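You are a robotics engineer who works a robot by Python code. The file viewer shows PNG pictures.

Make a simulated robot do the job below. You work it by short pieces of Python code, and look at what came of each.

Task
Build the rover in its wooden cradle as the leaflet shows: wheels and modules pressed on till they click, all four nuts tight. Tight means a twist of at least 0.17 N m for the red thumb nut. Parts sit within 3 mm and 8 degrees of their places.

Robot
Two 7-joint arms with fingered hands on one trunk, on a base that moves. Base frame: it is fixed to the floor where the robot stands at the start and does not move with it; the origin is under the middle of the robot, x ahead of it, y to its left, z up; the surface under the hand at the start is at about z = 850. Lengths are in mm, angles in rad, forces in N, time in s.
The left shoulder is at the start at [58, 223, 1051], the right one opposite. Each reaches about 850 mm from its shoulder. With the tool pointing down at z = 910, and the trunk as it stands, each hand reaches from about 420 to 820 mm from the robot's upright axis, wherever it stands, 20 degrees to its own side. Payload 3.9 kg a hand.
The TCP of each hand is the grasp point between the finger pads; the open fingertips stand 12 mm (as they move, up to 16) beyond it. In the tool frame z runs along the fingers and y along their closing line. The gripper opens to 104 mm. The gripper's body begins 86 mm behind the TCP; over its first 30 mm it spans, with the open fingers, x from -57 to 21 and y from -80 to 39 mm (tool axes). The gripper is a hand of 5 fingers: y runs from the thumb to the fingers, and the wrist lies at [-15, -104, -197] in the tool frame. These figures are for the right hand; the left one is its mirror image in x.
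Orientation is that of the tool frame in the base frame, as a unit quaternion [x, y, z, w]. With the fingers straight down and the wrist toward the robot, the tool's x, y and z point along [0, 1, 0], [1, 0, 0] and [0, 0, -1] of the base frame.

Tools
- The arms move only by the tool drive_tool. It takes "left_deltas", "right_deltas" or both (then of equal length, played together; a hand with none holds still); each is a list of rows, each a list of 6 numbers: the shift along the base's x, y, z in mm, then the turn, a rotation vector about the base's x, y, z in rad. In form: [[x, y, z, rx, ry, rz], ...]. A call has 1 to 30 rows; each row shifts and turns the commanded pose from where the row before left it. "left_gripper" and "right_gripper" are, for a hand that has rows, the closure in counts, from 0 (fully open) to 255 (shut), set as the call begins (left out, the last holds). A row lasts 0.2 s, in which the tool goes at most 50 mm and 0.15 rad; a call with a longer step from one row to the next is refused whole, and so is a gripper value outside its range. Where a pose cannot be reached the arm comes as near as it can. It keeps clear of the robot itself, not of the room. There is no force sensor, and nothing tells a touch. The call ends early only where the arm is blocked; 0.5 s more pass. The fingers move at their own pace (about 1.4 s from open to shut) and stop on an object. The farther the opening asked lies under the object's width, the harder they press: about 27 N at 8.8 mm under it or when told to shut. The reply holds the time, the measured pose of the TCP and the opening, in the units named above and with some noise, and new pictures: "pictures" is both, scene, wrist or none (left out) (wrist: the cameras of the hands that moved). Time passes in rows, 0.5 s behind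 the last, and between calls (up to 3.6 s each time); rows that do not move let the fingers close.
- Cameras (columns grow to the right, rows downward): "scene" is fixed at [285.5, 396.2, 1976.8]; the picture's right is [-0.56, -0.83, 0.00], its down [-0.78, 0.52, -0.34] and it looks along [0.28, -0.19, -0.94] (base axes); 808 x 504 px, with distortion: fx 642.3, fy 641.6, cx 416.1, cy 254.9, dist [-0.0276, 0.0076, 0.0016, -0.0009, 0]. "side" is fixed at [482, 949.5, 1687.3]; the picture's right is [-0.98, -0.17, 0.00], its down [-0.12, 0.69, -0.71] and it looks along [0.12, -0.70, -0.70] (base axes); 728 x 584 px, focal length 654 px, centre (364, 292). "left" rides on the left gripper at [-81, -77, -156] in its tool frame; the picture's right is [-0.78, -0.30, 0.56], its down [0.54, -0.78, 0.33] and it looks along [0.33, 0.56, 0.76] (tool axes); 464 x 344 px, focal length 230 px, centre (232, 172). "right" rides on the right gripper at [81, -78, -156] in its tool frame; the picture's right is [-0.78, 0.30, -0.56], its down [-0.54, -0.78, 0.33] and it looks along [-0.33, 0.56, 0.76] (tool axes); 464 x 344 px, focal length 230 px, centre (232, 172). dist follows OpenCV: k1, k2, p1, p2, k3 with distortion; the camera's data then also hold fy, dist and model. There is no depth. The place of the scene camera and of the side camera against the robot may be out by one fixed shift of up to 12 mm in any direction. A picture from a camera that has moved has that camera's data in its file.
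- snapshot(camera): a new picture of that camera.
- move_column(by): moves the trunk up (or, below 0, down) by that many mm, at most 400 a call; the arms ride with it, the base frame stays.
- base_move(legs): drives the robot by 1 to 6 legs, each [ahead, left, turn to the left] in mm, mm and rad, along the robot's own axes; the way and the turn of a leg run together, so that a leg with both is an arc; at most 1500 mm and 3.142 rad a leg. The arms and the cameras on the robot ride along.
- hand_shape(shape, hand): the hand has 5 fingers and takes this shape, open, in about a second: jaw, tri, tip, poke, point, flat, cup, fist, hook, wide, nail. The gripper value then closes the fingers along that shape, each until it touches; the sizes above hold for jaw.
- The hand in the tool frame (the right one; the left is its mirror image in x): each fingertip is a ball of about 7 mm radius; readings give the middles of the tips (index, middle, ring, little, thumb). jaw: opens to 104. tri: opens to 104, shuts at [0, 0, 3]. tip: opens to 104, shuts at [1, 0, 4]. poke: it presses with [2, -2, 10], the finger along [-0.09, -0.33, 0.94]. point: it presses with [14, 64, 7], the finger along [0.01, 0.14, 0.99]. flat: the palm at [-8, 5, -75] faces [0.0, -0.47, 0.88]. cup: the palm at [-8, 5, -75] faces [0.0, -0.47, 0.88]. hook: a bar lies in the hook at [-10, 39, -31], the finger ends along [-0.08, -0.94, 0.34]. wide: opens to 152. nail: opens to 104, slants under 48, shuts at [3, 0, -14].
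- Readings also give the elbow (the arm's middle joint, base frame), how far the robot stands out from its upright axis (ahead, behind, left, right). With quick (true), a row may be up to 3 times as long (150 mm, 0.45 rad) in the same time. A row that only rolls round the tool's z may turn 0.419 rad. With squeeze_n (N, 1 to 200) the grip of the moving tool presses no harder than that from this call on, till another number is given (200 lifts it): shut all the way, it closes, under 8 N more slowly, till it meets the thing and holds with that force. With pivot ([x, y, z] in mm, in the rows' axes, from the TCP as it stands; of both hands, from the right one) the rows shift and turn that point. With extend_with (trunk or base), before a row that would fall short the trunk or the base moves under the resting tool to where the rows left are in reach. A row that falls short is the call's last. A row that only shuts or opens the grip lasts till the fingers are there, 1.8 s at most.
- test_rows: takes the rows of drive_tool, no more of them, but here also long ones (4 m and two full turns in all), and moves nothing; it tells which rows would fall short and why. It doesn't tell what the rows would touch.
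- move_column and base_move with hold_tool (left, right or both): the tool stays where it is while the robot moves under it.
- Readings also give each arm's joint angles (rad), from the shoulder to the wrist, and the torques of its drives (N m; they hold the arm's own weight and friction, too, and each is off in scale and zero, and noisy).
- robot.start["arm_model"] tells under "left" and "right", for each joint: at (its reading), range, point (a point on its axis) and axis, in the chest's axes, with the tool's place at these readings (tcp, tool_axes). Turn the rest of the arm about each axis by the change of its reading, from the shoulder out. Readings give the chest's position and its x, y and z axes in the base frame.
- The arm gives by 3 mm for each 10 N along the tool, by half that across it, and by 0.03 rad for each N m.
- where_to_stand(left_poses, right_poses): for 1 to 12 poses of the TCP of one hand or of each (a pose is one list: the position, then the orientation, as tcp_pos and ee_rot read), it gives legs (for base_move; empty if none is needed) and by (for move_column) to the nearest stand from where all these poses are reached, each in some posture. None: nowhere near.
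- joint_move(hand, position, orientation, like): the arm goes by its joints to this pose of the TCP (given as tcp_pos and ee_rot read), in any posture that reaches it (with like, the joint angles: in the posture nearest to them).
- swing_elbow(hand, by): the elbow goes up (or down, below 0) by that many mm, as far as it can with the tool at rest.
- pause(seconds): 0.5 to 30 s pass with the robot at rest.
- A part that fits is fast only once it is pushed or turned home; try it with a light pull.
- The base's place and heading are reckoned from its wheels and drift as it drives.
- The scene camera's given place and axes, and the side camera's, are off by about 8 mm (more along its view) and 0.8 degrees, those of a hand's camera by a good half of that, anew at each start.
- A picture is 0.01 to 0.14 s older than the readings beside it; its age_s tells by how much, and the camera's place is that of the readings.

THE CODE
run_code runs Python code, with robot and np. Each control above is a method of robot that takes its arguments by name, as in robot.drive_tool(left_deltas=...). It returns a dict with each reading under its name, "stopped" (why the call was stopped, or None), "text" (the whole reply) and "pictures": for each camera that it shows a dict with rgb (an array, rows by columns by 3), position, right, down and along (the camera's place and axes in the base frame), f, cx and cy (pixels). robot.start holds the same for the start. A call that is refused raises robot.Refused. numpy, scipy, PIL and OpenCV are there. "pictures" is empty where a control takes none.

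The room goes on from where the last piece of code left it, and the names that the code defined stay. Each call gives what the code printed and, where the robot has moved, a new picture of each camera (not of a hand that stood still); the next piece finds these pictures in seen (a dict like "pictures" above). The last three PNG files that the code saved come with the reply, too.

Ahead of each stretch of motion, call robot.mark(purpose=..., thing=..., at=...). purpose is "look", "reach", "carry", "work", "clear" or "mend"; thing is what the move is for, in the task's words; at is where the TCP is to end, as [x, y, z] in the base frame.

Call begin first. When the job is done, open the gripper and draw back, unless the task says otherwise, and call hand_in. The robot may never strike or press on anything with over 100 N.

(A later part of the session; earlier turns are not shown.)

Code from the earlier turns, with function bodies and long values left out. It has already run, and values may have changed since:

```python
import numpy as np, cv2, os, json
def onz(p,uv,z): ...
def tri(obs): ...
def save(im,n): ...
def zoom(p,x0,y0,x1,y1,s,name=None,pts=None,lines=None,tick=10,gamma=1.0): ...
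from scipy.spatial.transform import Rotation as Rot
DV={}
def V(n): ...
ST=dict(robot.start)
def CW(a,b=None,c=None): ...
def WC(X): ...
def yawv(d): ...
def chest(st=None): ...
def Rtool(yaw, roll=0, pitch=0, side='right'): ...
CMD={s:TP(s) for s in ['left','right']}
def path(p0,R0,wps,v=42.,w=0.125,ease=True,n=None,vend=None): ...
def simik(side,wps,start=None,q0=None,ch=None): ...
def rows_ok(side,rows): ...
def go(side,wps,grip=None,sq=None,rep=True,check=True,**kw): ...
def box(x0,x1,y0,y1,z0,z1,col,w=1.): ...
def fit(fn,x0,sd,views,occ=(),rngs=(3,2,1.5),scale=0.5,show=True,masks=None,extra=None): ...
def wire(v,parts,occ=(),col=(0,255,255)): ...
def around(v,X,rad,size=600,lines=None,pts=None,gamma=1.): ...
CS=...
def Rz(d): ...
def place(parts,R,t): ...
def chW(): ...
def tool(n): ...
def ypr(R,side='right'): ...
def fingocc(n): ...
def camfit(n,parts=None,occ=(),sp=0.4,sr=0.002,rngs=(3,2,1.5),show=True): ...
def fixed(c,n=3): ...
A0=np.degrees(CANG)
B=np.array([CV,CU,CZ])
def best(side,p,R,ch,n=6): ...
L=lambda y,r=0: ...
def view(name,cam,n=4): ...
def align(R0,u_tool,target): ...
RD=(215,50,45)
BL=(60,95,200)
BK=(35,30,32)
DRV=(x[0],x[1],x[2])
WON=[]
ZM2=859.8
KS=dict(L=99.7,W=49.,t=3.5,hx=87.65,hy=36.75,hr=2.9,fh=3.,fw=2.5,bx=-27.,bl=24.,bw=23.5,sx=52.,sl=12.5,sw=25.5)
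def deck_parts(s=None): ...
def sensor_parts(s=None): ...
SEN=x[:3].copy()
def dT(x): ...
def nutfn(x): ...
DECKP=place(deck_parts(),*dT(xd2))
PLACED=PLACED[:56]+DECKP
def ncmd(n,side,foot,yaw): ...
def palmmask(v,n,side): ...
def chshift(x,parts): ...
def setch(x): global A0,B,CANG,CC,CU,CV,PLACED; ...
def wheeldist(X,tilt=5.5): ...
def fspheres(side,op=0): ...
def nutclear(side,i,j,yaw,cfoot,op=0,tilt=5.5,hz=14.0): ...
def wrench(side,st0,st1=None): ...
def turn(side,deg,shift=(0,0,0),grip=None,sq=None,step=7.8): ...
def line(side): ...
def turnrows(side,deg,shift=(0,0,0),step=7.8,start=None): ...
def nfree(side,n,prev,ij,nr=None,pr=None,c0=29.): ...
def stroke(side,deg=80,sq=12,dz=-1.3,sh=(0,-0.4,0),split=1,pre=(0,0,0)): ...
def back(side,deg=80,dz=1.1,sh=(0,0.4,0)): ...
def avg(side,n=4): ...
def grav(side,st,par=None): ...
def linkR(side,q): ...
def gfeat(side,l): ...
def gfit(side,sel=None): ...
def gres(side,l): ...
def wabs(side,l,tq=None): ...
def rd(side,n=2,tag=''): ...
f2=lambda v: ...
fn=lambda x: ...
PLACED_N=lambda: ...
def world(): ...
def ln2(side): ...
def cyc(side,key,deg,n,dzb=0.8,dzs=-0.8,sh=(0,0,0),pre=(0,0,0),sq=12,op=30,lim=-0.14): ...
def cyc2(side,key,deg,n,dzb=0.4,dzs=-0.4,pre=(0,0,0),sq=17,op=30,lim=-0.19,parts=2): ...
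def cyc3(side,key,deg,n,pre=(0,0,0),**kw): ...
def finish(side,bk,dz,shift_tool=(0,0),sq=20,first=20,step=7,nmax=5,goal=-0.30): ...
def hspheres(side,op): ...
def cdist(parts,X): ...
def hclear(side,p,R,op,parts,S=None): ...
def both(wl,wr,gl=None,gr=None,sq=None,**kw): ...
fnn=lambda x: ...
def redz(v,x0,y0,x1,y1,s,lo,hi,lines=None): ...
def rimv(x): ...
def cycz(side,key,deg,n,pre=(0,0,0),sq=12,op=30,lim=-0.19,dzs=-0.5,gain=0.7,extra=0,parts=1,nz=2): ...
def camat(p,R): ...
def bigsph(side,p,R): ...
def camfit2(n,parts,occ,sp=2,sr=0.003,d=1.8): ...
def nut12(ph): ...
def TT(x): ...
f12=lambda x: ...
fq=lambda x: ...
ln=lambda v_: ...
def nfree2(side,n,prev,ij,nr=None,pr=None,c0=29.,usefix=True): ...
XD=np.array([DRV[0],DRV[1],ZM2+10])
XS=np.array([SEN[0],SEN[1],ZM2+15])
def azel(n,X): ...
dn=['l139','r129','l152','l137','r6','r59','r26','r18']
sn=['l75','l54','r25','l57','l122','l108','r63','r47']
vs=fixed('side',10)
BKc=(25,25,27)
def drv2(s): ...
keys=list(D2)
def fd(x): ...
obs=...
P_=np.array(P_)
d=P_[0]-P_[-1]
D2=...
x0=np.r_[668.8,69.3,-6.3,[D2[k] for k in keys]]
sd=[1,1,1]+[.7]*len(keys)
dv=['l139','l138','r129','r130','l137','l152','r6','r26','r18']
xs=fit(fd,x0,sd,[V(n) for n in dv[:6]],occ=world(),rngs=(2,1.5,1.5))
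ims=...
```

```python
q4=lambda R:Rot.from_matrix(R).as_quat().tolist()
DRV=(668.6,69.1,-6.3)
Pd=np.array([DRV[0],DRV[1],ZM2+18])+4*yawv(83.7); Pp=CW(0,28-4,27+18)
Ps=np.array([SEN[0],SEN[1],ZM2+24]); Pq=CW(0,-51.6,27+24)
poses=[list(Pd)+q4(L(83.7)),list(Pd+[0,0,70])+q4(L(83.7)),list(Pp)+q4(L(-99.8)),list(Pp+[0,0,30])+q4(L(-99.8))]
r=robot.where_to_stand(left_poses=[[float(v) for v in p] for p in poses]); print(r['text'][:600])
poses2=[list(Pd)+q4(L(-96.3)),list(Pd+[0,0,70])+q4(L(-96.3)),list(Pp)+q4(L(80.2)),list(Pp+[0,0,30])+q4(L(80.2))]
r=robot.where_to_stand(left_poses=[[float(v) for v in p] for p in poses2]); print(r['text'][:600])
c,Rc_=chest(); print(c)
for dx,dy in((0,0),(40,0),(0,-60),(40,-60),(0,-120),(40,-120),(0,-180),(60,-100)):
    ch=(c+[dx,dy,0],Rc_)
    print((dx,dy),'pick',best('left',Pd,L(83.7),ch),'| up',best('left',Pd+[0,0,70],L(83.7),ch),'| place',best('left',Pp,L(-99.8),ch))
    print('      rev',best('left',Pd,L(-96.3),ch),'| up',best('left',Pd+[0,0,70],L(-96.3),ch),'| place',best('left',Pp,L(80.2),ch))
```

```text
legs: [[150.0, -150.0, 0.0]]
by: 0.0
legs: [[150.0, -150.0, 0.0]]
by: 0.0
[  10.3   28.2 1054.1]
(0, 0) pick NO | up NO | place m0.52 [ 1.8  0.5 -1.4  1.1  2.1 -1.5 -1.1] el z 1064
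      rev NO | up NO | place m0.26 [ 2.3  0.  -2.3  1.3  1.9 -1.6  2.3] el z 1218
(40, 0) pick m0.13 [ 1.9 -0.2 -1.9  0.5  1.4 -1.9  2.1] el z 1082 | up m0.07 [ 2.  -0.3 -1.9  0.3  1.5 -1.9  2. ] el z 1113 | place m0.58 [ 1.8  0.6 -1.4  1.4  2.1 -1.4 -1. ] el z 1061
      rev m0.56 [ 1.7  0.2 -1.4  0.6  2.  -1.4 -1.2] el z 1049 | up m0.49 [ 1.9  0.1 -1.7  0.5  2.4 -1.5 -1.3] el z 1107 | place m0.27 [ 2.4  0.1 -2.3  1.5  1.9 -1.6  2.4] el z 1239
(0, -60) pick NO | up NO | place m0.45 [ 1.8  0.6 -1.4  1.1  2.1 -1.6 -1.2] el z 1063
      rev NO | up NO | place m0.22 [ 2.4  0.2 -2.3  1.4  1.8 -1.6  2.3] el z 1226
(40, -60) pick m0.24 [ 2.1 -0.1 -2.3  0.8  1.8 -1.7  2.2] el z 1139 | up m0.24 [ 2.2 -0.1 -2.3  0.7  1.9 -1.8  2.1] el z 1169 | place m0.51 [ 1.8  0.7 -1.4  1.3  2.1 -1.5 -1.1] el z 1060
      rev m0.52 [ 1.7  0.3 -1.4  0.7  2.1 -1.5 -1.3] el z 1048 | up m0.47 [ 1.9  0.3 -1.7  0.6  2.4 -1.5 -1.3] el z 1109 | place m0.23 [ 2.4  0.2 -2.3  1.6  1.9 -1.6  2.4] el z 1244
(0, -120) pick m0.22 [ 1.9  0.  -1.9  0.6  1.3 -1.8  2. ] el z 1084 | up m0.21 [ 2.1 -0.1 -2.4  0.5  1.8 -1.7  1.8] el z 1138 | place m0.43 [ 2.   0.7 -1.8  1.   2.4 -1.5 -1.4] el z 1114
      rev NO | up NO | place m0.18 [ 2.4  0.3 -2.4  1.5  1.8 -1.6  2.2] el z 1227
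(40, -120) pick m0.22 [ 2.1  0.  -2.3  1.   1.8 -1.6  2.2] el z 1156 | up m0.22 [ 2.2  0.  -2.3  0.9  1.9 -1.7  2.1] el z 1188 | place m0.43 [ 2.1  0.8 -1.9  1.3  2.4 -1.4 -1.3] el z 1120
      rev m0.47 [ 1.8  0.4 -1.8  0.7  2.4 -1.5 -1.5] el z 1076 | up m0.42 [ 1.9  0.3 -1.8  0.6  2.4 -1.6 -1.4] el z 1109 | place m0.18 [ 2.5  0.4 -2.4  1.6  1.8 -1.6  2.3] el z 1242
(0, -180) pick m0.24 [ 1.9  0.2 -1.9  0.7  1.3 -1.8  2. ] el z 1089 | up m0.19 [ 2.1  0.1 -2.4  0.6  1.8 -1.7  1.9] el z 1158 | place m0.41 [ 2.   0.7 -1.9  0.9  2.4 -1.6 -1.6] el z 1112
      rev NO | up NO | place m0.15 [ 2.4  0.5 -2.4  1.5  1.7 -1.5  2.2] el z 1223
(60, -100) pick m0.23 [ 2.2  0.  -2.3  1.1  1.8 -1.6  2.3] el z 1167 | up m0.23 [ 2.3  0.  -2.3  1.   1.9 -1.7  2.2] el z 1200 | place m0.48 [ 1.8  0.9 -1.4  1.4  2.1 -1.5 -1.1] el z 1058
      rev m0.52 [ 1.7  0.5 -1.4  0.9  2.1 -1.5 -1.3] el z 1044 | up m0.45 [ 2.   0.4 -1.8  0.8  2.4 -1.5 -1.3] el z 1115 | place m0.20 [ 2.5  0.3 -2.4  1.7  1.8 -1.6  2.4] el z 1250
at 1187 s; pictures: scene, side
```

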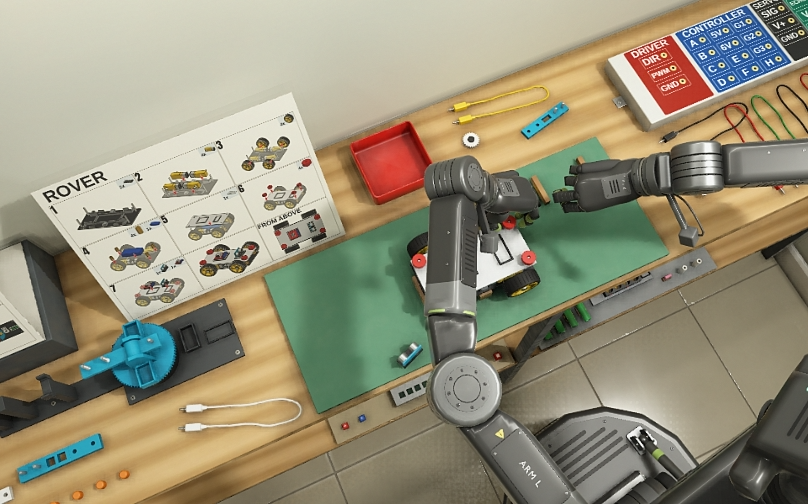

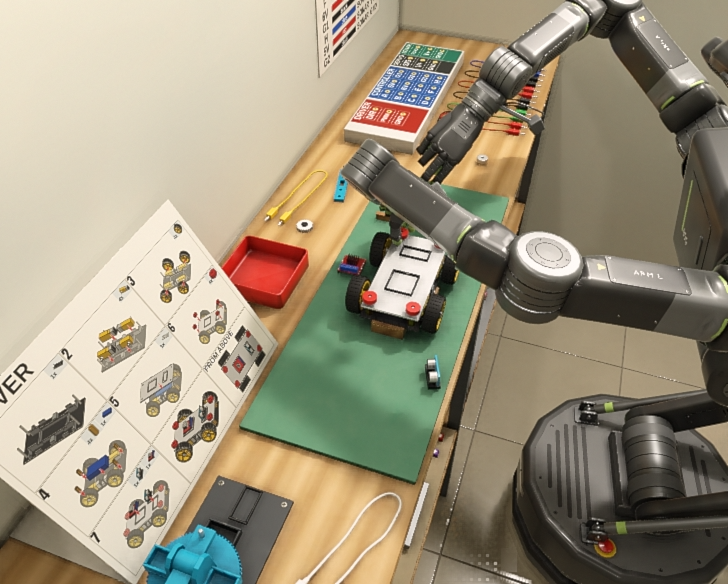

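```python
drvW=place(drv2(dict(D2,z1=9.,sz=22.8,tz=16.6,sy0=-13.6,sy1=2.6,sx=9.3,ty0=13.2,ty1=21.6,tx=17.,hx=20.4,hy=21.7,fx=20.2,fy=21.7)),Rz(DRV[2]),[DRV[0],DRV[1],ZM2])
for roll in (8,12,16,20,25):
  for pit in (0,-4,4):
    R1=Rtool(83.7,roll,pit,'left'); R2=Rtool(-99.8,roll,pit,'left')
    print(roll,pit,'pick',best('left',Pd,R1,chest()),'| up',best('left',Pd+[-10,0,60],R1,chest()),'| place',best('left',Pp,R2,chest()),'| up',best('left',Pp+[0,0,25],R2,chest()))
R1=Rtool(83.7,12,4,'left'); print(R1@np.array([[-9,20,3.8],[9,20,3.8],[0,-24,2.3]]).T)
```

```text
8 0 pick NO | up NO | place m0.65 [ 1.8  0.6 -1.4  1.3  2.  -1.4 -1.1] el z 1061 | up m0.61 [ 1.8  0.6 -1.3  1.3  2.  -1.4 -1.1] el z 1072
8 -4 pick NO | up NO | place m0.66 [ 1.7  0.6 -1.3  1.3  2.1 -1.3 -1.1] el z 1052 | up m0.62 [ 1.8  0.6 -1.3  1.3  2.1 -1.4 -1.1] el z 1064
8 4 pick NO | up NO | place m0.64 [ 1.8  0.6 -1.4  1.3  2.  -1.4 -1.1] el z 1069 | up m0.60 [ 1.8  0.6 -1.4  1.3  2.  -1.4 -1. ] el z 1081
12 0 pick NO | up NO | place m0.71 [ 1.8  0.6 -1.4  1.4  2.  -1.3 -1.1] el z 1058 | up m0.67 [ 1.8  0.6 -1.3  1.3  2.  -1.3 -1.1] el z 1070
12 -4 pick NO | up NO | place m0.72 [ 1.7  0.7 -1.3  1.4  2.  -1.3 -1.1] el z 1050 | up m0.68 [ 1.8  0.6 -1.3  1.3  2.1 -1.3 -1.1] el z 1061
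12 4 pick NO | up NO | place m0.70 [ 1.8  0.6 -1.4  1.4  2.  -1.3 -1.1] el z 1067 | up m0.66 [ 1.8  0.6 -1.4  1.4  2.  -1.3 -1. ] el z 1079
16 0 pick NO | up NO | place m0.79 [ 1.8  0.7 -1.4  1.4  2.  -1.2 -1.1] el z 1058 | up m0.74 [ 1.8  0.7 -1.3  1.4  2.  -1.3 -1.1] el z 1068
16 -4 pick NO | up NO | place m0.80 [ 1.7  0.7 -1.3  1.4  2.  -1.2 -1.2] el z 1051 | up m0.75 [ 1.8  0.7 -1.3  1.4  2.  -1.3 -1.1] el z 1060
16 4 pick NO | up NO | place m0.77 [ 1.8  0.7 -1.4  1.5  1.9 -1.2 -1. ] el z 1065 | up m0.73 [ 1.8  0.6 -1.4  1.4  1.9 -1.3 -1. ] el z 1077
20 0 pick NO | up NO | place m0.87 [ 1.8  0.7 -1.4  1.5  2.  -1.1 -1.1] el z 1060 | up m0.81 [ 1.8  0.7 -1.4  1.5  2.  -1.2 -1.1] el z 1069
20 -4 pick NO | up NO | place m0.85 [ 1.7  0.7 -1.3  1.5  2.  -1.2 -1.2] el z 1045 | up m0.83 [ 1.8  0.7 -1.3  1.5  2.  -1.2 -1.2] el z 1061
20 4 pick NO | up NO | place m0.85 [ 1.8  0.7 -1.4  1.5  1.9 -1.2 -1. ] el z 1067 | up m0.79 [ 1.8  0.7 -1.4  1.5  1.9 -1.2 -1. ] el z 1076
25 0 pick NO | up NO | place m0.92 [ 1.8  0.8 -1.4  1.6  1.9 -1.  -1.1] el z 1063 | up m0.91 [ 1.8  0.8 -1.4  1.6  1.9 -1.1 -1.1] el z 1071
25 -4 pick NO | up NO | place m0.91 [ 1.7  0.8 -1.3  1.6  1.9 -1.1 -1.2] el z 1042 | up m0.89 [ 1.7  0.8 -1.3  1.5  2.  -1.1 -1.2] el z 1053
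25 4 pick NO | up NO | place m0.90 [ 1.8  0.7 -1.5  1.6  1.9 -1.1 -1. ] el z 1070 | up m0.89 [ 1.8  0.7 -1.4  1.6  1.9 -1.1 -1. ] el z 1078
[[  9.84  -7.66  -2.77]
 [ 18.72  20.65 -23.94]
 [ -6.94  -3.2   -0.61]]
at 1187 s; pictures: none, as the robot has not moved
```

```python
for roll in (0,-8,-12,-16,-20):
  for pit in (4,):
    R1=Rtool(83.7,roll,pit,'left'); R2=Rtool(-99.8,roll,pit,'left')
    print(roll,pit,'pick',best('left',Pd,R1,chest()),'| up',best('left',Pd+[-10,0,60],R1,chest()),'| place',best('left',Pp,R2,chest()),'| up',best('left',Pp+[0,0,25],R2,chest()))
    print('    clear',hclear('left',Pd,R1,14,world()),hclear('left',Pp,R2,14,world()[:len(chW())+56]+PLACED_N()))
print(ST['left_elbow'],ST['stands out'])
vs=fixed('side',6); vc=fixed('scene',6)
print(onz(vc,(583,408),330),onz(vs,(600,395),330))
save(zoom(vc,330,230,808,504,3.5),'a.png')
```

```text
0 4 pick NO | up NO | place m0.51 [ 1.8  0.5 -1.4  1.1  2.1 -1.5 -1.1] el z 1072 | up m0.49 [ 2.1  0.5 -1.8  1.1  2.4 -1.4 -1.2] el z 1135
    clear (np.float64(12.0), array([ 44.,   9., -56.])) (np.float64(17.9), array([ -3, -43, -17]))
-8 4 pick m0.15 [ 1.8 -0.2 -1.8  0.4  1.3 -1.7  2.1] el z 1074 | up m0.18 [ 2.  -0.2 -1.8  0.5  1.4 -1.8  2.1] el z 1112 | place m0.45 [ 2.   0.4 -1.8  0.9  2.4 -1.5 -1.2] el z 1117 | up m0.44 [ 2.   0.4 -1.8  0.9  2.4 -1.6 -1.2] el z 1128
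    clear (np.float64(5.5), array([ 44.,  22., -45.])) (np.float64(20.4), array([ 9., 28.,  4.]))
-12 4 pick m0.25 [ 1.8 -0.1 -1.7  0.6  1.2 -1.7  2.2] el z 1078 | up m0.21 [ 2.  -0.1 -1.8  0.7  1.3 -1.8  2.2] el z 1117 | place m0.40 [ 2.   0.3 -1.8  0.8  2.4 -1.6 -1.2] el z 1112 | up m0.36 [ 2.   0.3 -1.8  0.8  2.4 -1.6 -1.2] el z 1123
    clear (np.float64(2.7), array([ 44.,  22., -45.])) (np.float64(20.4), array([ -3, -43, -17]))
-16 4 pick m0.27 [ 1.8 -0.1 -1.7  0.8  1.1 -1.7  2.3] el z 1074 | up m0.24 [ 2.2 -0.2 -2.3  0.8  1.8 -1.6  2.3] el z 1167 | place m0.31 [ 1.9  0.3 -1.8  0.7  2.5 -1.7 -1.2] el z 1105 | up m0.26 [ 2.   0.3 -1.8  0.6  2.5 -1.7 -1.2] el z 1117
    clear (np.float64(0.5), array([ 44.,  22., -45.])) (np.float64(19.2), array([ -3, -43, -17]))
-20 4 pick m0.26 [ 2.1 -0.1 -2.3  0.9  1.7 -1.5  2.5] el z 1139 | up m0.28 [ 2.2 -0.1 -2.2  0.9  1.7 -1.5  2.4] el z 1177 | place m0.20 [ 1.9  0.2 -1.8  0.5  2.5 -1.8 -1.2] el z 1098 | up m0.14 [ 1.9  0.2 -1.8  0.5  2.5 -1.9 -1.2] el z 1109
    clear (np.float64(-3.2), array([ 44.,   9., -56.])) (np.float64(18.0), array([ -3, -43, -17]))
[370.9, 282.4, 1089.5] [696.0, 424.0, 321.0, 512.0]
[[236.89 -42.32 330.  ]] [[  71.25 -144.06  330.  ]]
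at 1187 s; pictures: a.png
```

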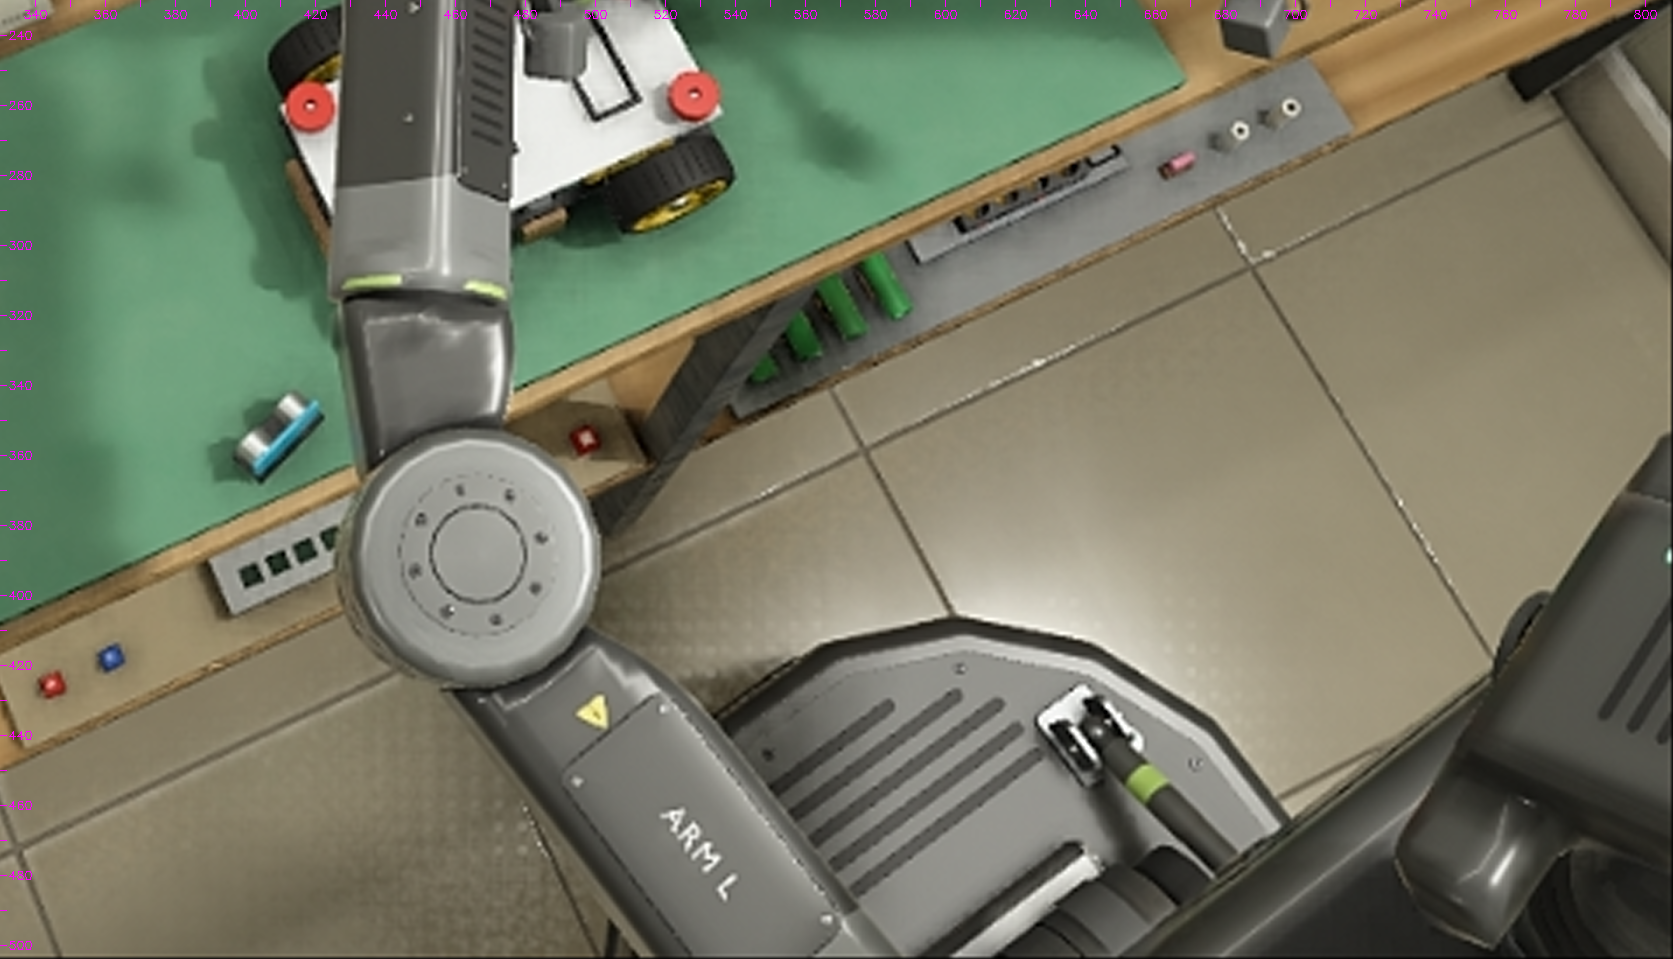

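```python
dc=np.mean(DECKP[1].v,0); print('deck centre',WC(dc), np.degrees(np.arctan2(*(DECKP[1].v[4]-DECKP[1].v[0])[[1,0]]))-A0)
vn=['l137','l151','l152','l153','l154','r138','r140','r141','r150','r154','l149','r129','r130']
kk=['fh','fw','bx','bl','bw','sx','sl','sw','L','W']
def deckT(x): return Rot.from_rotvec(np.radians(x[3:6])@B).as_matrix()@Rz(A0-90),CW(x[0],x[1],x[2])
def fdeck(x): s=dict(KS); s.update(zip(kk,x[6:])); return place(deck_parts(s),*deckT(x))
x0=np.r_[WC(dc)[:2],27.0,0,0,np.degrees(np.arctan2(*(DECKP[1].v[4]-DECKP[1].v[0])[[1,0]]))-A0+90,[KS[k] for k in kk]]
rest=chW()+PLACED[:56]+PLACED_N()
xd=x0
for it in range(2):
    xd=fit(fdeck,xd,[1,1,1,.5,.5,.5]+[.4]*len(kk),[V(n) for n in vn],occ=rest,rngs=(2,1.5))
    for n in vn: camfit(n,parts=rest+fdeck(xd),occ=fingocc(n),sp=2,sr=0.003,rngs=(2,1.5),show=False)
print(xd[:6].round(2),dict(zip(kk,xd[6:].round(2))))
ims=[around(V(n),CW(0,-10,28),75,660,lines=wire(V(n),fdeck(xd),rest),gamma=.8) for n in ['l154','r141','r154']]
save(np.hstack(ims),'a.png')
```

```text
deck centre [-0.02  0.93 27.25] -90.1278015459122
fit [  0.02   0.75  27.15  -0.06   0.29  -0.1    4.2    2.66 -28.26  25.17  24.28  51.62  13.29  26.29  99.65  49.04] sd [0.01 0.05 0.03 0.03 0.04 0.01 0.06 0.02 0.06 0.03 0.02 0.05 0.02 0.02 0.05 0.01] [(873, 0.14), (1106, 0.14), (1100, 0.14), (1104, 0.13), (986, 0.13), (1081, 0.14), (1094, 0.14), (752, 0.17), (628, 0.26), (664, 0.26), (639, 0.15), (597, 0.16), (629, 0.14)]
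fit [  0.03   0.63  27.08  -0.09   0.43  -0.07   4.14   2.7  -28.38  25.19  24.33  51.53  13.31  26.3   99.64  49.06] sd [0.01 0.05 0.03 0.03 0.04 0.01 0.06 0.02 0.06 0.03 0.02 0.05 0.02 0.02 0.05 0.01] [(875, 0.13), (1108, 0.13), (1100, 0.13), (1103, 0.13), (984, 0.13), (1082, 0.14), (1097, 0.14), (755, 0.18), (641, 0.25), (665, 0.25), (642, 0.16), (593, 0.22), (623, 0.14)]
[ 0.03  0.63 27.08 -0.09  0.43 -0.07] {'fh': np.float64(4.14), 'fw': np.float64(2.7), 'bx': np.float64(-28.38), 'bl': np.float64(25.19), 'bw': np.float64(24.33), 'sx': np.float64(51.53), 'sl': np.float64(13.31), 'sw': np.float64(26.3), 'L': np.float64(99.64), 'W': np.float64(49.06)}
at 1187 s; pictures: a.png
```

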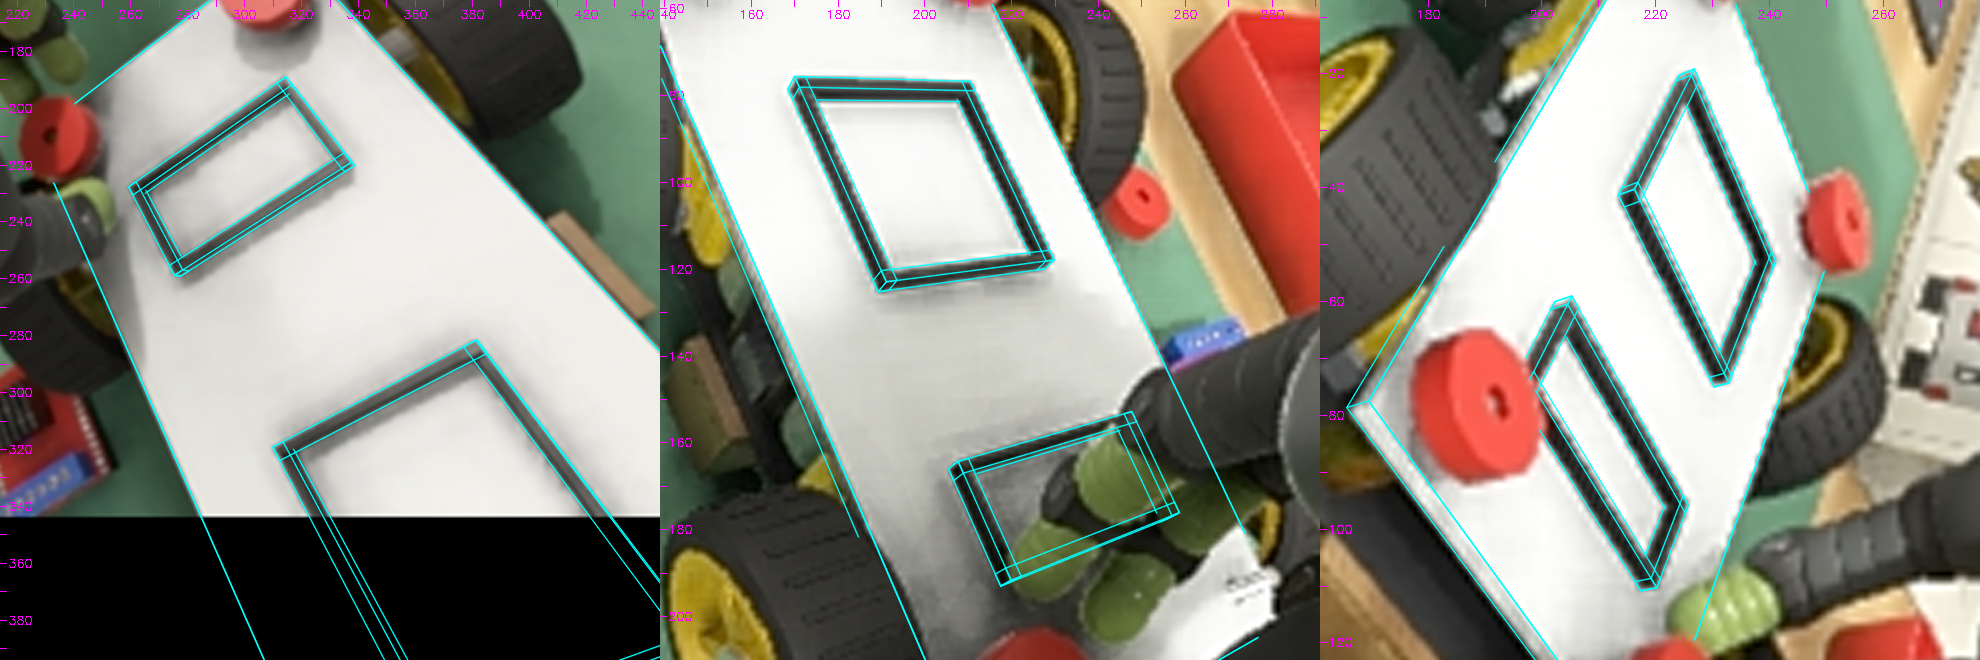

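```python
KS.update(zip(kk,xd[6:])); DECKP=place(deck_parts(KS),*deckT(xd)); PLACED=PLACED[:56]+DECKP; RDK,TDK=deckT(xd)
for i,p_ in enumerate(PLACED[:56]):
    q=WC(p_.v); print(i,len(p_.v),q.min(0).round(1),q.max(0).round(1))
print({k:(np.round(v[0],1) if isinstance(v,tuple) else type(v)) for k,v in WON.items()} if isinstance(WON,dict) else WON)
print({k:round(float(v),1) for k,v in CS.items()})
```

```text
0 8 [-48.1  35.    0. ] [-29.5  72.2  22.2]
1 8 [-47.9  24.4   1.3] [-29.7  34.7  20.9]
2 8 [-46.8  11.4   1.8] [-30.8  24.4  20.4]
3 8 [-47.8   7.4   0.6] [-29.8  11.4  21.6]
4 24 [-56.1  56.8   6.9] [-48.1  65.2  15.3]
5 24 [-66.4  58.3   8.4] [-56.1  63.7  13.8]
6 8 [-48.1 -72.2   0. ] [-29.5 -35.   22.2]
7 8 [-47.9 -34.7   1.3] [-29.7 -24.4  20.9]
8 8 [-46.8 -24.4   1.8] [-30.8 -11.4  20.4]
9 8 [-47.8 -11.4   0.6] [-29.8  -7.4  21.6]
10 24 [-56.1 -65.2   6.9] [-48.1 -56.8  15.3]
11 24 [-66.4 -63.7   8.4] [-56.1 -58.3  13.8]
12 8 [ 29.5 -72.2   0. ] [ 48.1 -35.   22.2]
13 8 [ 29.7 -34.7   1.3] [ 47.9 -24.4  20.9]
14 8 [ 30.8 -24.4   1.8] [ 46.8 -11.4  20.4]
15 8 [ 29.8 -11.4   0.6] [47.8 -7.4 21.6]
16 24 [ 48.1 -65.2   6.9] [ 56.1 -56.8  15.3]
17 24 [ 56.1 -63.7   8.4] [ 66.4 -58.3  13.8]
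18 8 [29.5 35.   0. ] [48.1 72.2 22.2]
19 8 [29.7 24.4  1.3] [47.9 34.7 20.9]
20 8 [30.8 11.4  1.8] [46.8 24.4 20.4]
21 8 [29.8  7.4  0.6] [47.8 11.4 21.6]
22 24 [48.1 56.8  6.9] [56.1 65.2 15.3]
23 24 [56.1 58.3  8.4] [66.4 63.7 13.8]
24 48 [ 53.3 -92.8 -23.2] [ 79.3 -28.5  42.5]
25 48 [ 71.8 -92.8 -23.2] [ 81.6 -28.7  40.4]
26 48 [ 51.  -92.5 -21.1] [ 60.9 -28.5  42.5]
27 48 [ 74.9 -86.4 -17.3] [ 82.  -35.2  33.7]
28 48 [ 50.6 -86.  -14.4] [ 57.7 -34.8  36.6]
29 48 [ 53.8  29.6 -23.3] [79.  93.7 42.3]
30 48 [ 72.3  29.6 -23.3] [81.3 93.6 40.3]
31 48 [ 51.5  29.7 -21.4] [60.5 93.7 42.3]
32 48 [ 75.3  36.1 -17.3] [81.8 87.2 33.7]
33 48 [ 51.   36.1 -14.7] [57.4 87.3 36.3]
34 48 [-79.  -93.7 -23.2] [-54.  -29.7  42.4]
35 48 [-81.2 -93.7 -23.2] [-72.6 -29.7  40.5]
36 48 [-60.4 -93.7 -21.3] [-51.8 -29.7  42.4]
37 48 [-81.8 -87.3 -17.1] [-75.6 -36.1  33.9]
38 48 [-57.4 -87.3 -14.7] [-51.2 -36.1  36.3]
39 48 [-79.   29.7 -23.2] [-54.   93.7  42.4]
40 48 [-81.2  29.7 -23.2] [-72.6  93.7  40.5]
41 48 [-60.4  29.7 -21.3] [-51.8  93.7  42.4]
42 48 [-81.8  36.1 -17.1] [-75.6  87.3  33.9]
43 48 [-57.4  36.1 -14.7] [-51.2  87.3  36.3]
44 12 [-43.  -94.4   0. ] [-30.5 -80.9  23. ]
45 12 [-43.  -94.4  23. ] [-30.5 -80.9  23. ]
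46 32 [-39.6 -90.5  23. ] [-33.9 -84.8  23. ]
47 12 [ 30. -94.   0.] [ 43.5 -81.3  23. ]
48 12 [ 30. -94.  23.] [ 43.5 -81.3  23. ]
49 32 [ 33.9 -90.5  23. ] [ 39.6 -84.8  23. ]
50 12 [-43.5  81.8   0. ] [-30.   93.5  23. ]
51 12 [-43.5  81.8  23. ] [-30.   93.5  23. ]
52 32 [-39.6  84.8  23. ] [-33.9  90.5  23. ]
53 12 [30.8 80.9  0. ] [42.7 94.4 23. ]
54 12 [30.8 80.9 23. ] [42.7 94.4 23. ]
55 32 [33.9 84.8 23. ] [39.6 90.5 23. ]
[]
{'pa': 51.9, 'pb': 99.7, 'ai': 29.1, 'ao': 48.6, 'tw': 3.1, 'kb': 6.5, 'be': 73.1, 'h': 8.7, 'ht': 15.0, 'ba': 22.4, 'bb': 45.3, 'sa': 36.7, 'sb': 87.7, 'sh': 38.2, 'b1': 36.2, 'b2': 54.6, 'b3': 69.0, 'b4': 48.2, 'sr': 2.1, 'hb': 7.6}
at 1187 s; pictures: none, as the robot has not moved
```

```python
def wheelfit(idx,vn,show=True):
    parts=PLACED[idx:idx+5]; c=parts[0].v.mean(0); others=[p for k,p in enumerate(world()) if not any(p is q for q in parts)]
    def fw_(x):
        D=Rot.from_rotvec(np.radians([0,x[3],x[4]])@B).as_matrix(); return [p.tf(D,c+x[:3]@B-D@c) for p in parts]
    vs_=[V(n) for n in vn]
    x=fit(fw_,np.zeros(5),[1.5,1.5,1.5,3,3],vs_,occ=others,rngs=(3,2,1.5),show=show)
    pp=fw_(x); u=pp[1].v.mean(0)-pp[2].v.mean(0); u=B@u/np.linalg.norm(u); cc=WC(pp[0].v.mean(0))
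    print('  centre',cc.round(1),'tilt down %.1f toe %.1f'%(-np.degrees(np.arcsin(u[2])),np.degrees(np.arcsin(u[1])))); return pp
print('FR'); wheelfit(24,['l154','l153','r154','l139','l138','r141'])
print('FL'); wheelfit(29,['l137','r141','r140','r154','l138'])
print('NR'); wheelfit(34,['l154','l153','l149','r141','r140','r154'])
print('NL'); _=wheelfit(39,['r141','r140','r138','r154'])
```

```text
FR
fit [-0.53  0.29 -0.7   0.97  0.98] sd [0.15 0.22 0.27 0.33 0.19] [(41, 0.4), (47, 0.55), (64, 0.5), (48, 0.77), (150, 0.36)]
  centre [ 65.8 -60.3   8.9] tilt down 7.7 toe 0.1
FL
fit [ 0.36  0.19  1.05 -1.92 -0.03] sd [0.2  0.13 0.13 0.4  0.37] [(118, 0.25), (139, 0.24), (158, 0.25), (59, 0.25), (18, 0.39)]
  centre [66.7 61.9 10.5] tilt down 4.1 toe -0.2
NR
fit [-0.24  0.47  1.63  3.59  0.11] sd [0.05 0.07 0.11 0.12 0.14] [(152, 0.41), (146, 0.29), (47, 0.55), (198, 0.39), (195, 0.56), (117, 0.35)]
  centre [-66.7 -61.2  11.2] tilt down 2.1 toe -0.1
NL
fit [-0.7  -0.39  2.85  3.58  0.11] sd [0.12 0.25 0.33 0.11 0.14] [(189, 0.36), (240, 0.3), (241, 0.36), (5, 1.23)]
  centre [-67.2  61.3  12.5] tilt down 2.2 toe -0.1
at 1187 s; pictures: none, as the robot has not moved
```

```python
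def setwheel(idx,cen,tilt):
    parts=PLACED[idx:idx+5]; c=parts[0].v.mean(0); u=parts[1].v.mean(0)-parts[2].v.mean(0); u/=np.linalg.norm(u)
    ut=np.array([np.sign(cen[0])*np.cos(np.radians(tilt)),0,-np.sin(np.radians(tilt))])@B; D=align(np.eye(3),u,ut)
    PLACED[idx:idx+5]=[p.tf(D,CW(cen)-D@c) for p in parts]
for idx,(i,j) in zip((24,29,34,39),((1,-1),(1,1),(-1,-1),(-1,1))): setwheel(idx,[i*66.9,j*61.5,11.5],2.2)
view('l155','left',8); DV['l155']=DV['l154'].copy(); view('r155','right',8); DV['r155']=DV['r154'].copy()
for it in range(2):
    for n in ['l155','r155','r141','r140','l153','l149']: camfit(n,parts=world(),occ=fingocc(n),sp=2,sr=0.003,rngs=(2,1.5),show=it==1)
    print('FR'); PLACED[24:29]=wheelfit(24,['l155','r155'],it==1)
    print('FL'); PLACED[29:34]=wheelfit(29,['r141','r140','r155'],it==1)
    print('NR'); PLACED[34:39]=wheelfit(34,['l155','l153','l149','r141','r140','r155'],it==1)
    print('NL'); PLACED[39:44]=wheelfit(39,['r141','r140','r155'],it==1)
vs=fixed('side',10)
save(np.hstack([zoom(V('r155'),110,0,290,180,4,lines=wire(V('r155'),world()),gamma=.7),zoom(vs,330,205,480,355,4.8,lines=wire(vs,world()),gamma=.7)[:720]]),'a.png')
save(zoom(V('l155'),170,100,440,344,4,lines=wire(V('l155'),world()),gamma=.7),'b.png')
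```

```text
FR
  centre [ 67.2 -60.6  10.1] tilt down 2.8 toe 1.7
FL
  centre [66.7 61.8 11.1] tilt down 3.4 toe 0.1
NR
  centre [-66.8 -61.3  11.1] tilt down 2.2 toe -0.1
NL
  centre [-67.2  61.   12.5] tilt down 2.3 toe -0.2
camfit l155 1414 med 0.13 tool shift [-2.95  2.36  2.45]
camfit r155 1133 med 0.27 tool shift [-2.47  2.06 -0.33]
camfit r141 1456 med 0.25 tool shift [ 0.42 -0.1  -0.75]
camfit r140 1949 med 0.25 tool shift [ 0.32 -1.06 -0.77]
camfit l153 1370 med 0.13 tool shift [-2.15  2.39  3.4 ]
camfit l149 866 med 0.27 tool shift [-0.95  2.44  2.68]
FR
fit [ 0.12  0.37 -0.42  0.4   0.99] sd [0.41 0.3  0.4  1.14 0.94] [(43, 0.38), (69, 0.34)]
  centre [ 67.4 -60.2   9.7] tilt down 3.2 toe 2.7
FL
fit [ 0.05  0.12 -0.15  0.12  0.  ] sd [0.5  0.29 0.31 0.52 0.6 ] [(135, 0.25), (158, 0.25), (58, 0.37)]
  centre [66.8 61.9 11. ] tilt down 3.5 toe 0.1
NR
fit [ 0.03  0.07 -0.06  0.03  0.  ] sd [0.05 0.07 0.1  0.11 0.13] [(153, 0.4), (148, 0.28), (43, 0.39), (201, 0.36), (199, 0.38), (118, 0.35)]
  centre [-66.8 -61.2  11.1] tilt down 2.2 toe -0.1
NL
fit [-0.05 -0.1   0.25  0.03  0.  ] sd [0.15 0.31 0.4  0.14 0.17] [(195, 0.27), (246, 0.26), (6, 0.93)]
  centre [-67.2  60.9  12.8] tilt down 2.2 toe -0.2
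at 1187 s; pictures: a.png, b.png
```

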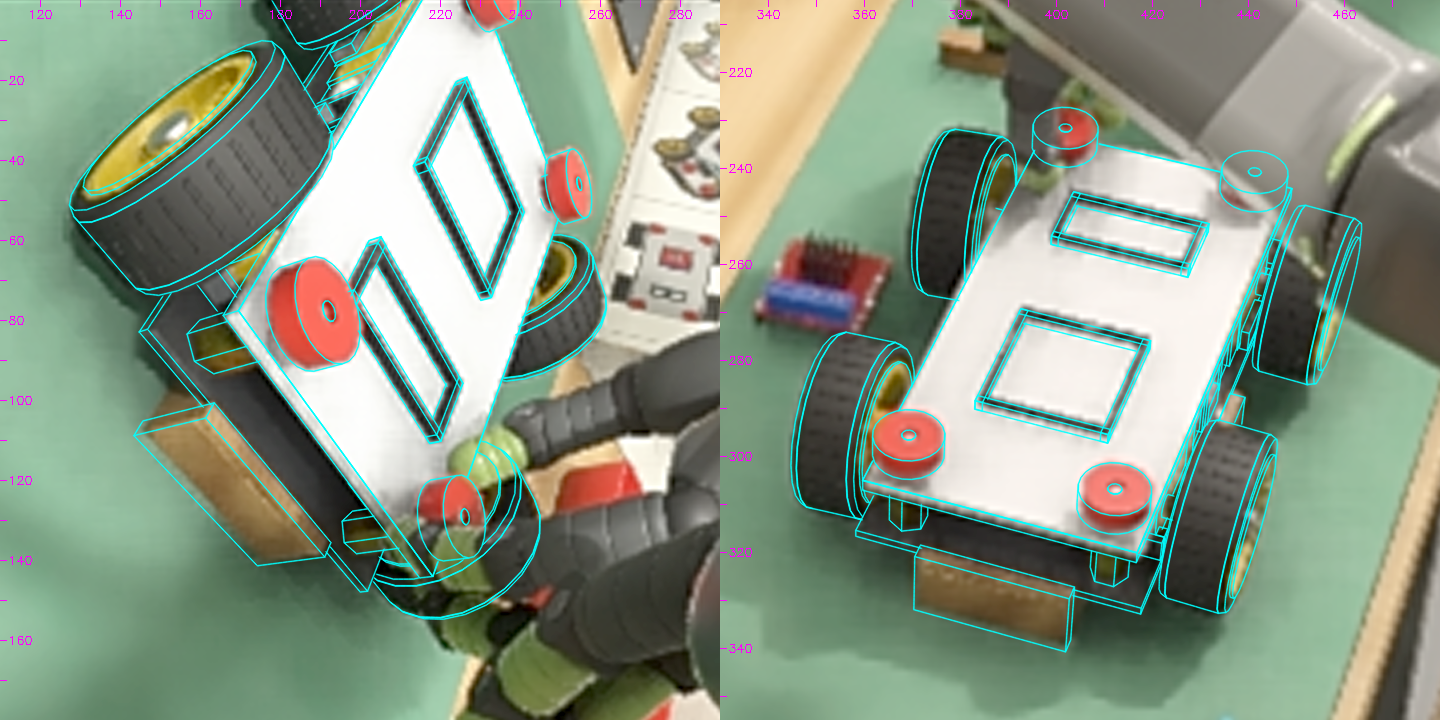

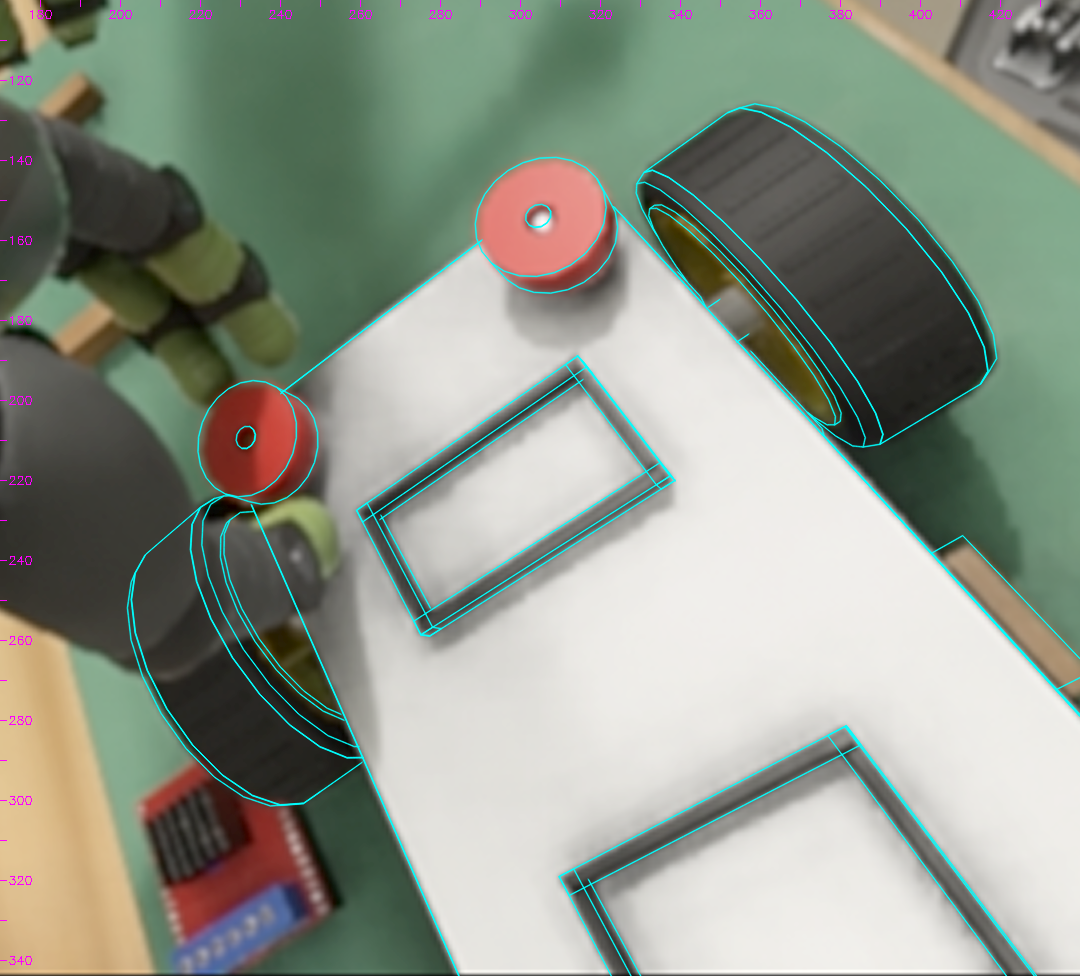

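```python
setwheel(24,[66.9,-61.3,11.0],2.5); setwheel(39,[-66.9,61.4,11.4],2.2)
vs=fixed('side',10); vc=fixed('scene',10)
fs=lambda x:place(sensor_parts(),Rz(x[2]),[x[0],x[1],ZM2])
x=fit(fs,SEN,[2,2,2],[vs,vc,V('l122'),V('l108'),V('r25')],rngs=(3,2,1.5)); SEN=x
Rg=L(SEN[2]); PS=np.array([SEN[0],SEN[1],ZM2+21.0+3.5])+0.0*yawv(SEN[2]); off=np.array([-2.5,4,3.0])
Ph=PS-off+[0,0,25]
p0,R0=CMD['left']
wps=[(p0+[0,0,28],R0,2),(np.array([560,130,965.]),L(-65)),(np.array([505,265,960.]),L(-8)),(Ph+[0,0,20],Rg),(Ph,Rg,2)]
simik('left',wps); rows,Ps_,Rs_=path(*CMD['left'],wps); print(len(rows),rows_ok('left',rows))
print([hclear('left',p_+off,R_,8,world()+fs(SEN))[0] for p_,R_ in zip(Ps_,Rs_)]); print(hclear('left',PS,Rg,8,world()))
```

```text
fit [493.52 296.19  12.92] sd [0.05 0.09 0.19] [(116, 0.37), (103, 0.26), (57, 0.78), (152, 0.29), (217, 0.26)]
[586.  21. 949.] q [ 1.91  0.13 -1.57  0.73  2.28 -1.48 -1.21] err 0.1 0.000 elbow [ 372.  274. 1102.] wrist [ 629.  119. 1145.]
[560. 130. 965.] q [ 2.08  0.66 -1.74  1.47  2.07 -1.03 -0.39] err 0.0 0.000 elbow [ 306.  434. 1137.] wrist [ 529.  231. 1162.]
[505. 265. 960.] q [ 2.44  1.01 -2.07  2.    1.45 -1.08  0.89] err 0.0 0.000 elbow [ 199.  518. 1163.] wrist [ 404.  294. 1157.]
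[496. 292. 926.] q [ 2.43  1.01 -2.15  2.09  1.26 -1.22  1.34] err 0.0 0.000 elbow [ 202.  517. 1161.] wrist [ 391.  283. 1124.]
[496. 292. 906.] q [ 2.39  1.01 -2.17  2.1   1.2  -1.19  1.38] err 0.0 0.000 elbow [ 206.  518. 1155.] wrist [ 391.  283. 1104.]
22 every row is in reach
[np.float64(0.7), np.float64(3.6), np.float64(10.3), np.float64(13.9), np.float64(20.7), np.float64(25.1), np.float64(26.0), np.float64(34.9), np.float64(33.2), np.float64(28.7), np.float64(23.2), np.float64(16.6), np.float64(25.3), np.float64(28.2), np.float64(27.2), np.float64(27.8), np.float64(27.3), np.float64(38.2), np.float64(49.1), np.float64(36.0), np.float64(25.6), np.float64(16.0), np.float64(11.9)]
(np.float64(43.8), array([ -3, -37, -17]))
at 1187 s; pictures: scene, side
```

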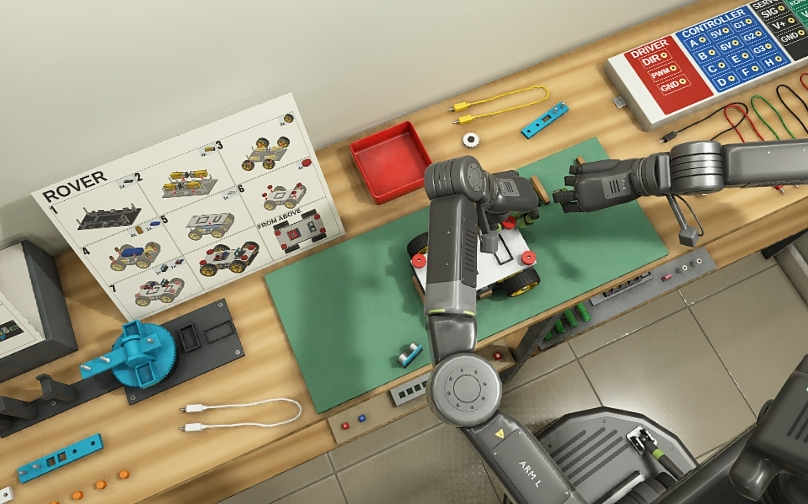

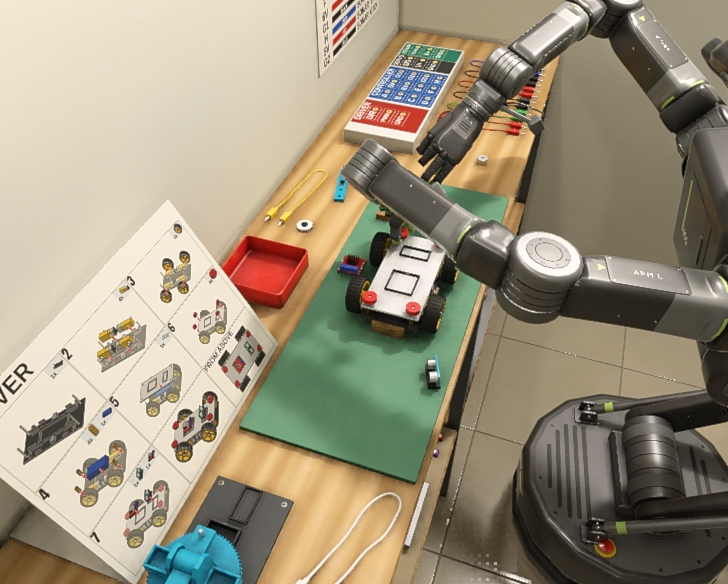

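```python
robot.mark(purpose='reach',thing='sensor module',at=[float(v) for v in PS])
go('left',wps)
vl=view('l156','left',6); DV['l156']=DV['l155'].copy(); vl=camfit2('l156',world()+fs(SEN),fingocc('l156'))
x=fit(fs,SEN,[2,2,2],[vl],occ=fingocc('l156'),rngs=(3,2,1.5)); p,R=tool('l156'); print('sensor in tool',R.T@(np.array([x[0],x[1],ZM2])-p),'yaw diff',x[2]-ypr(R,'left')[0],'tool-cmd',p-CMD['left'][0])
save(np.hstack([around(vl,XS,55,800,lines=wire(vl,fs(x))),around(vl,XS,55,800)]),'b.png')
```

```text
left t=1192.8 at [494.58 293.1  907.2 ] err [-1.44  0.91  0.9 ] rot err [-0.29  0.21 -0.37] read-cam [-1.68  0.6   1.2 ] w 31.8 stop None
camfit2 l156 680 1133 0.37 tool shift [-0.38 -0.59  3.19]
fit [495.4  296.72  12.55] sd [0.18 0.27 0.8 ] [(100, 0.29)]
sensor in tool [ 1.33  2.43 50.58] yaw diff 0.38814209587767756 tool-cmd [-2.32  2.57  4.09]
at 1193 s; pictures: scene, left, side, b.png
```

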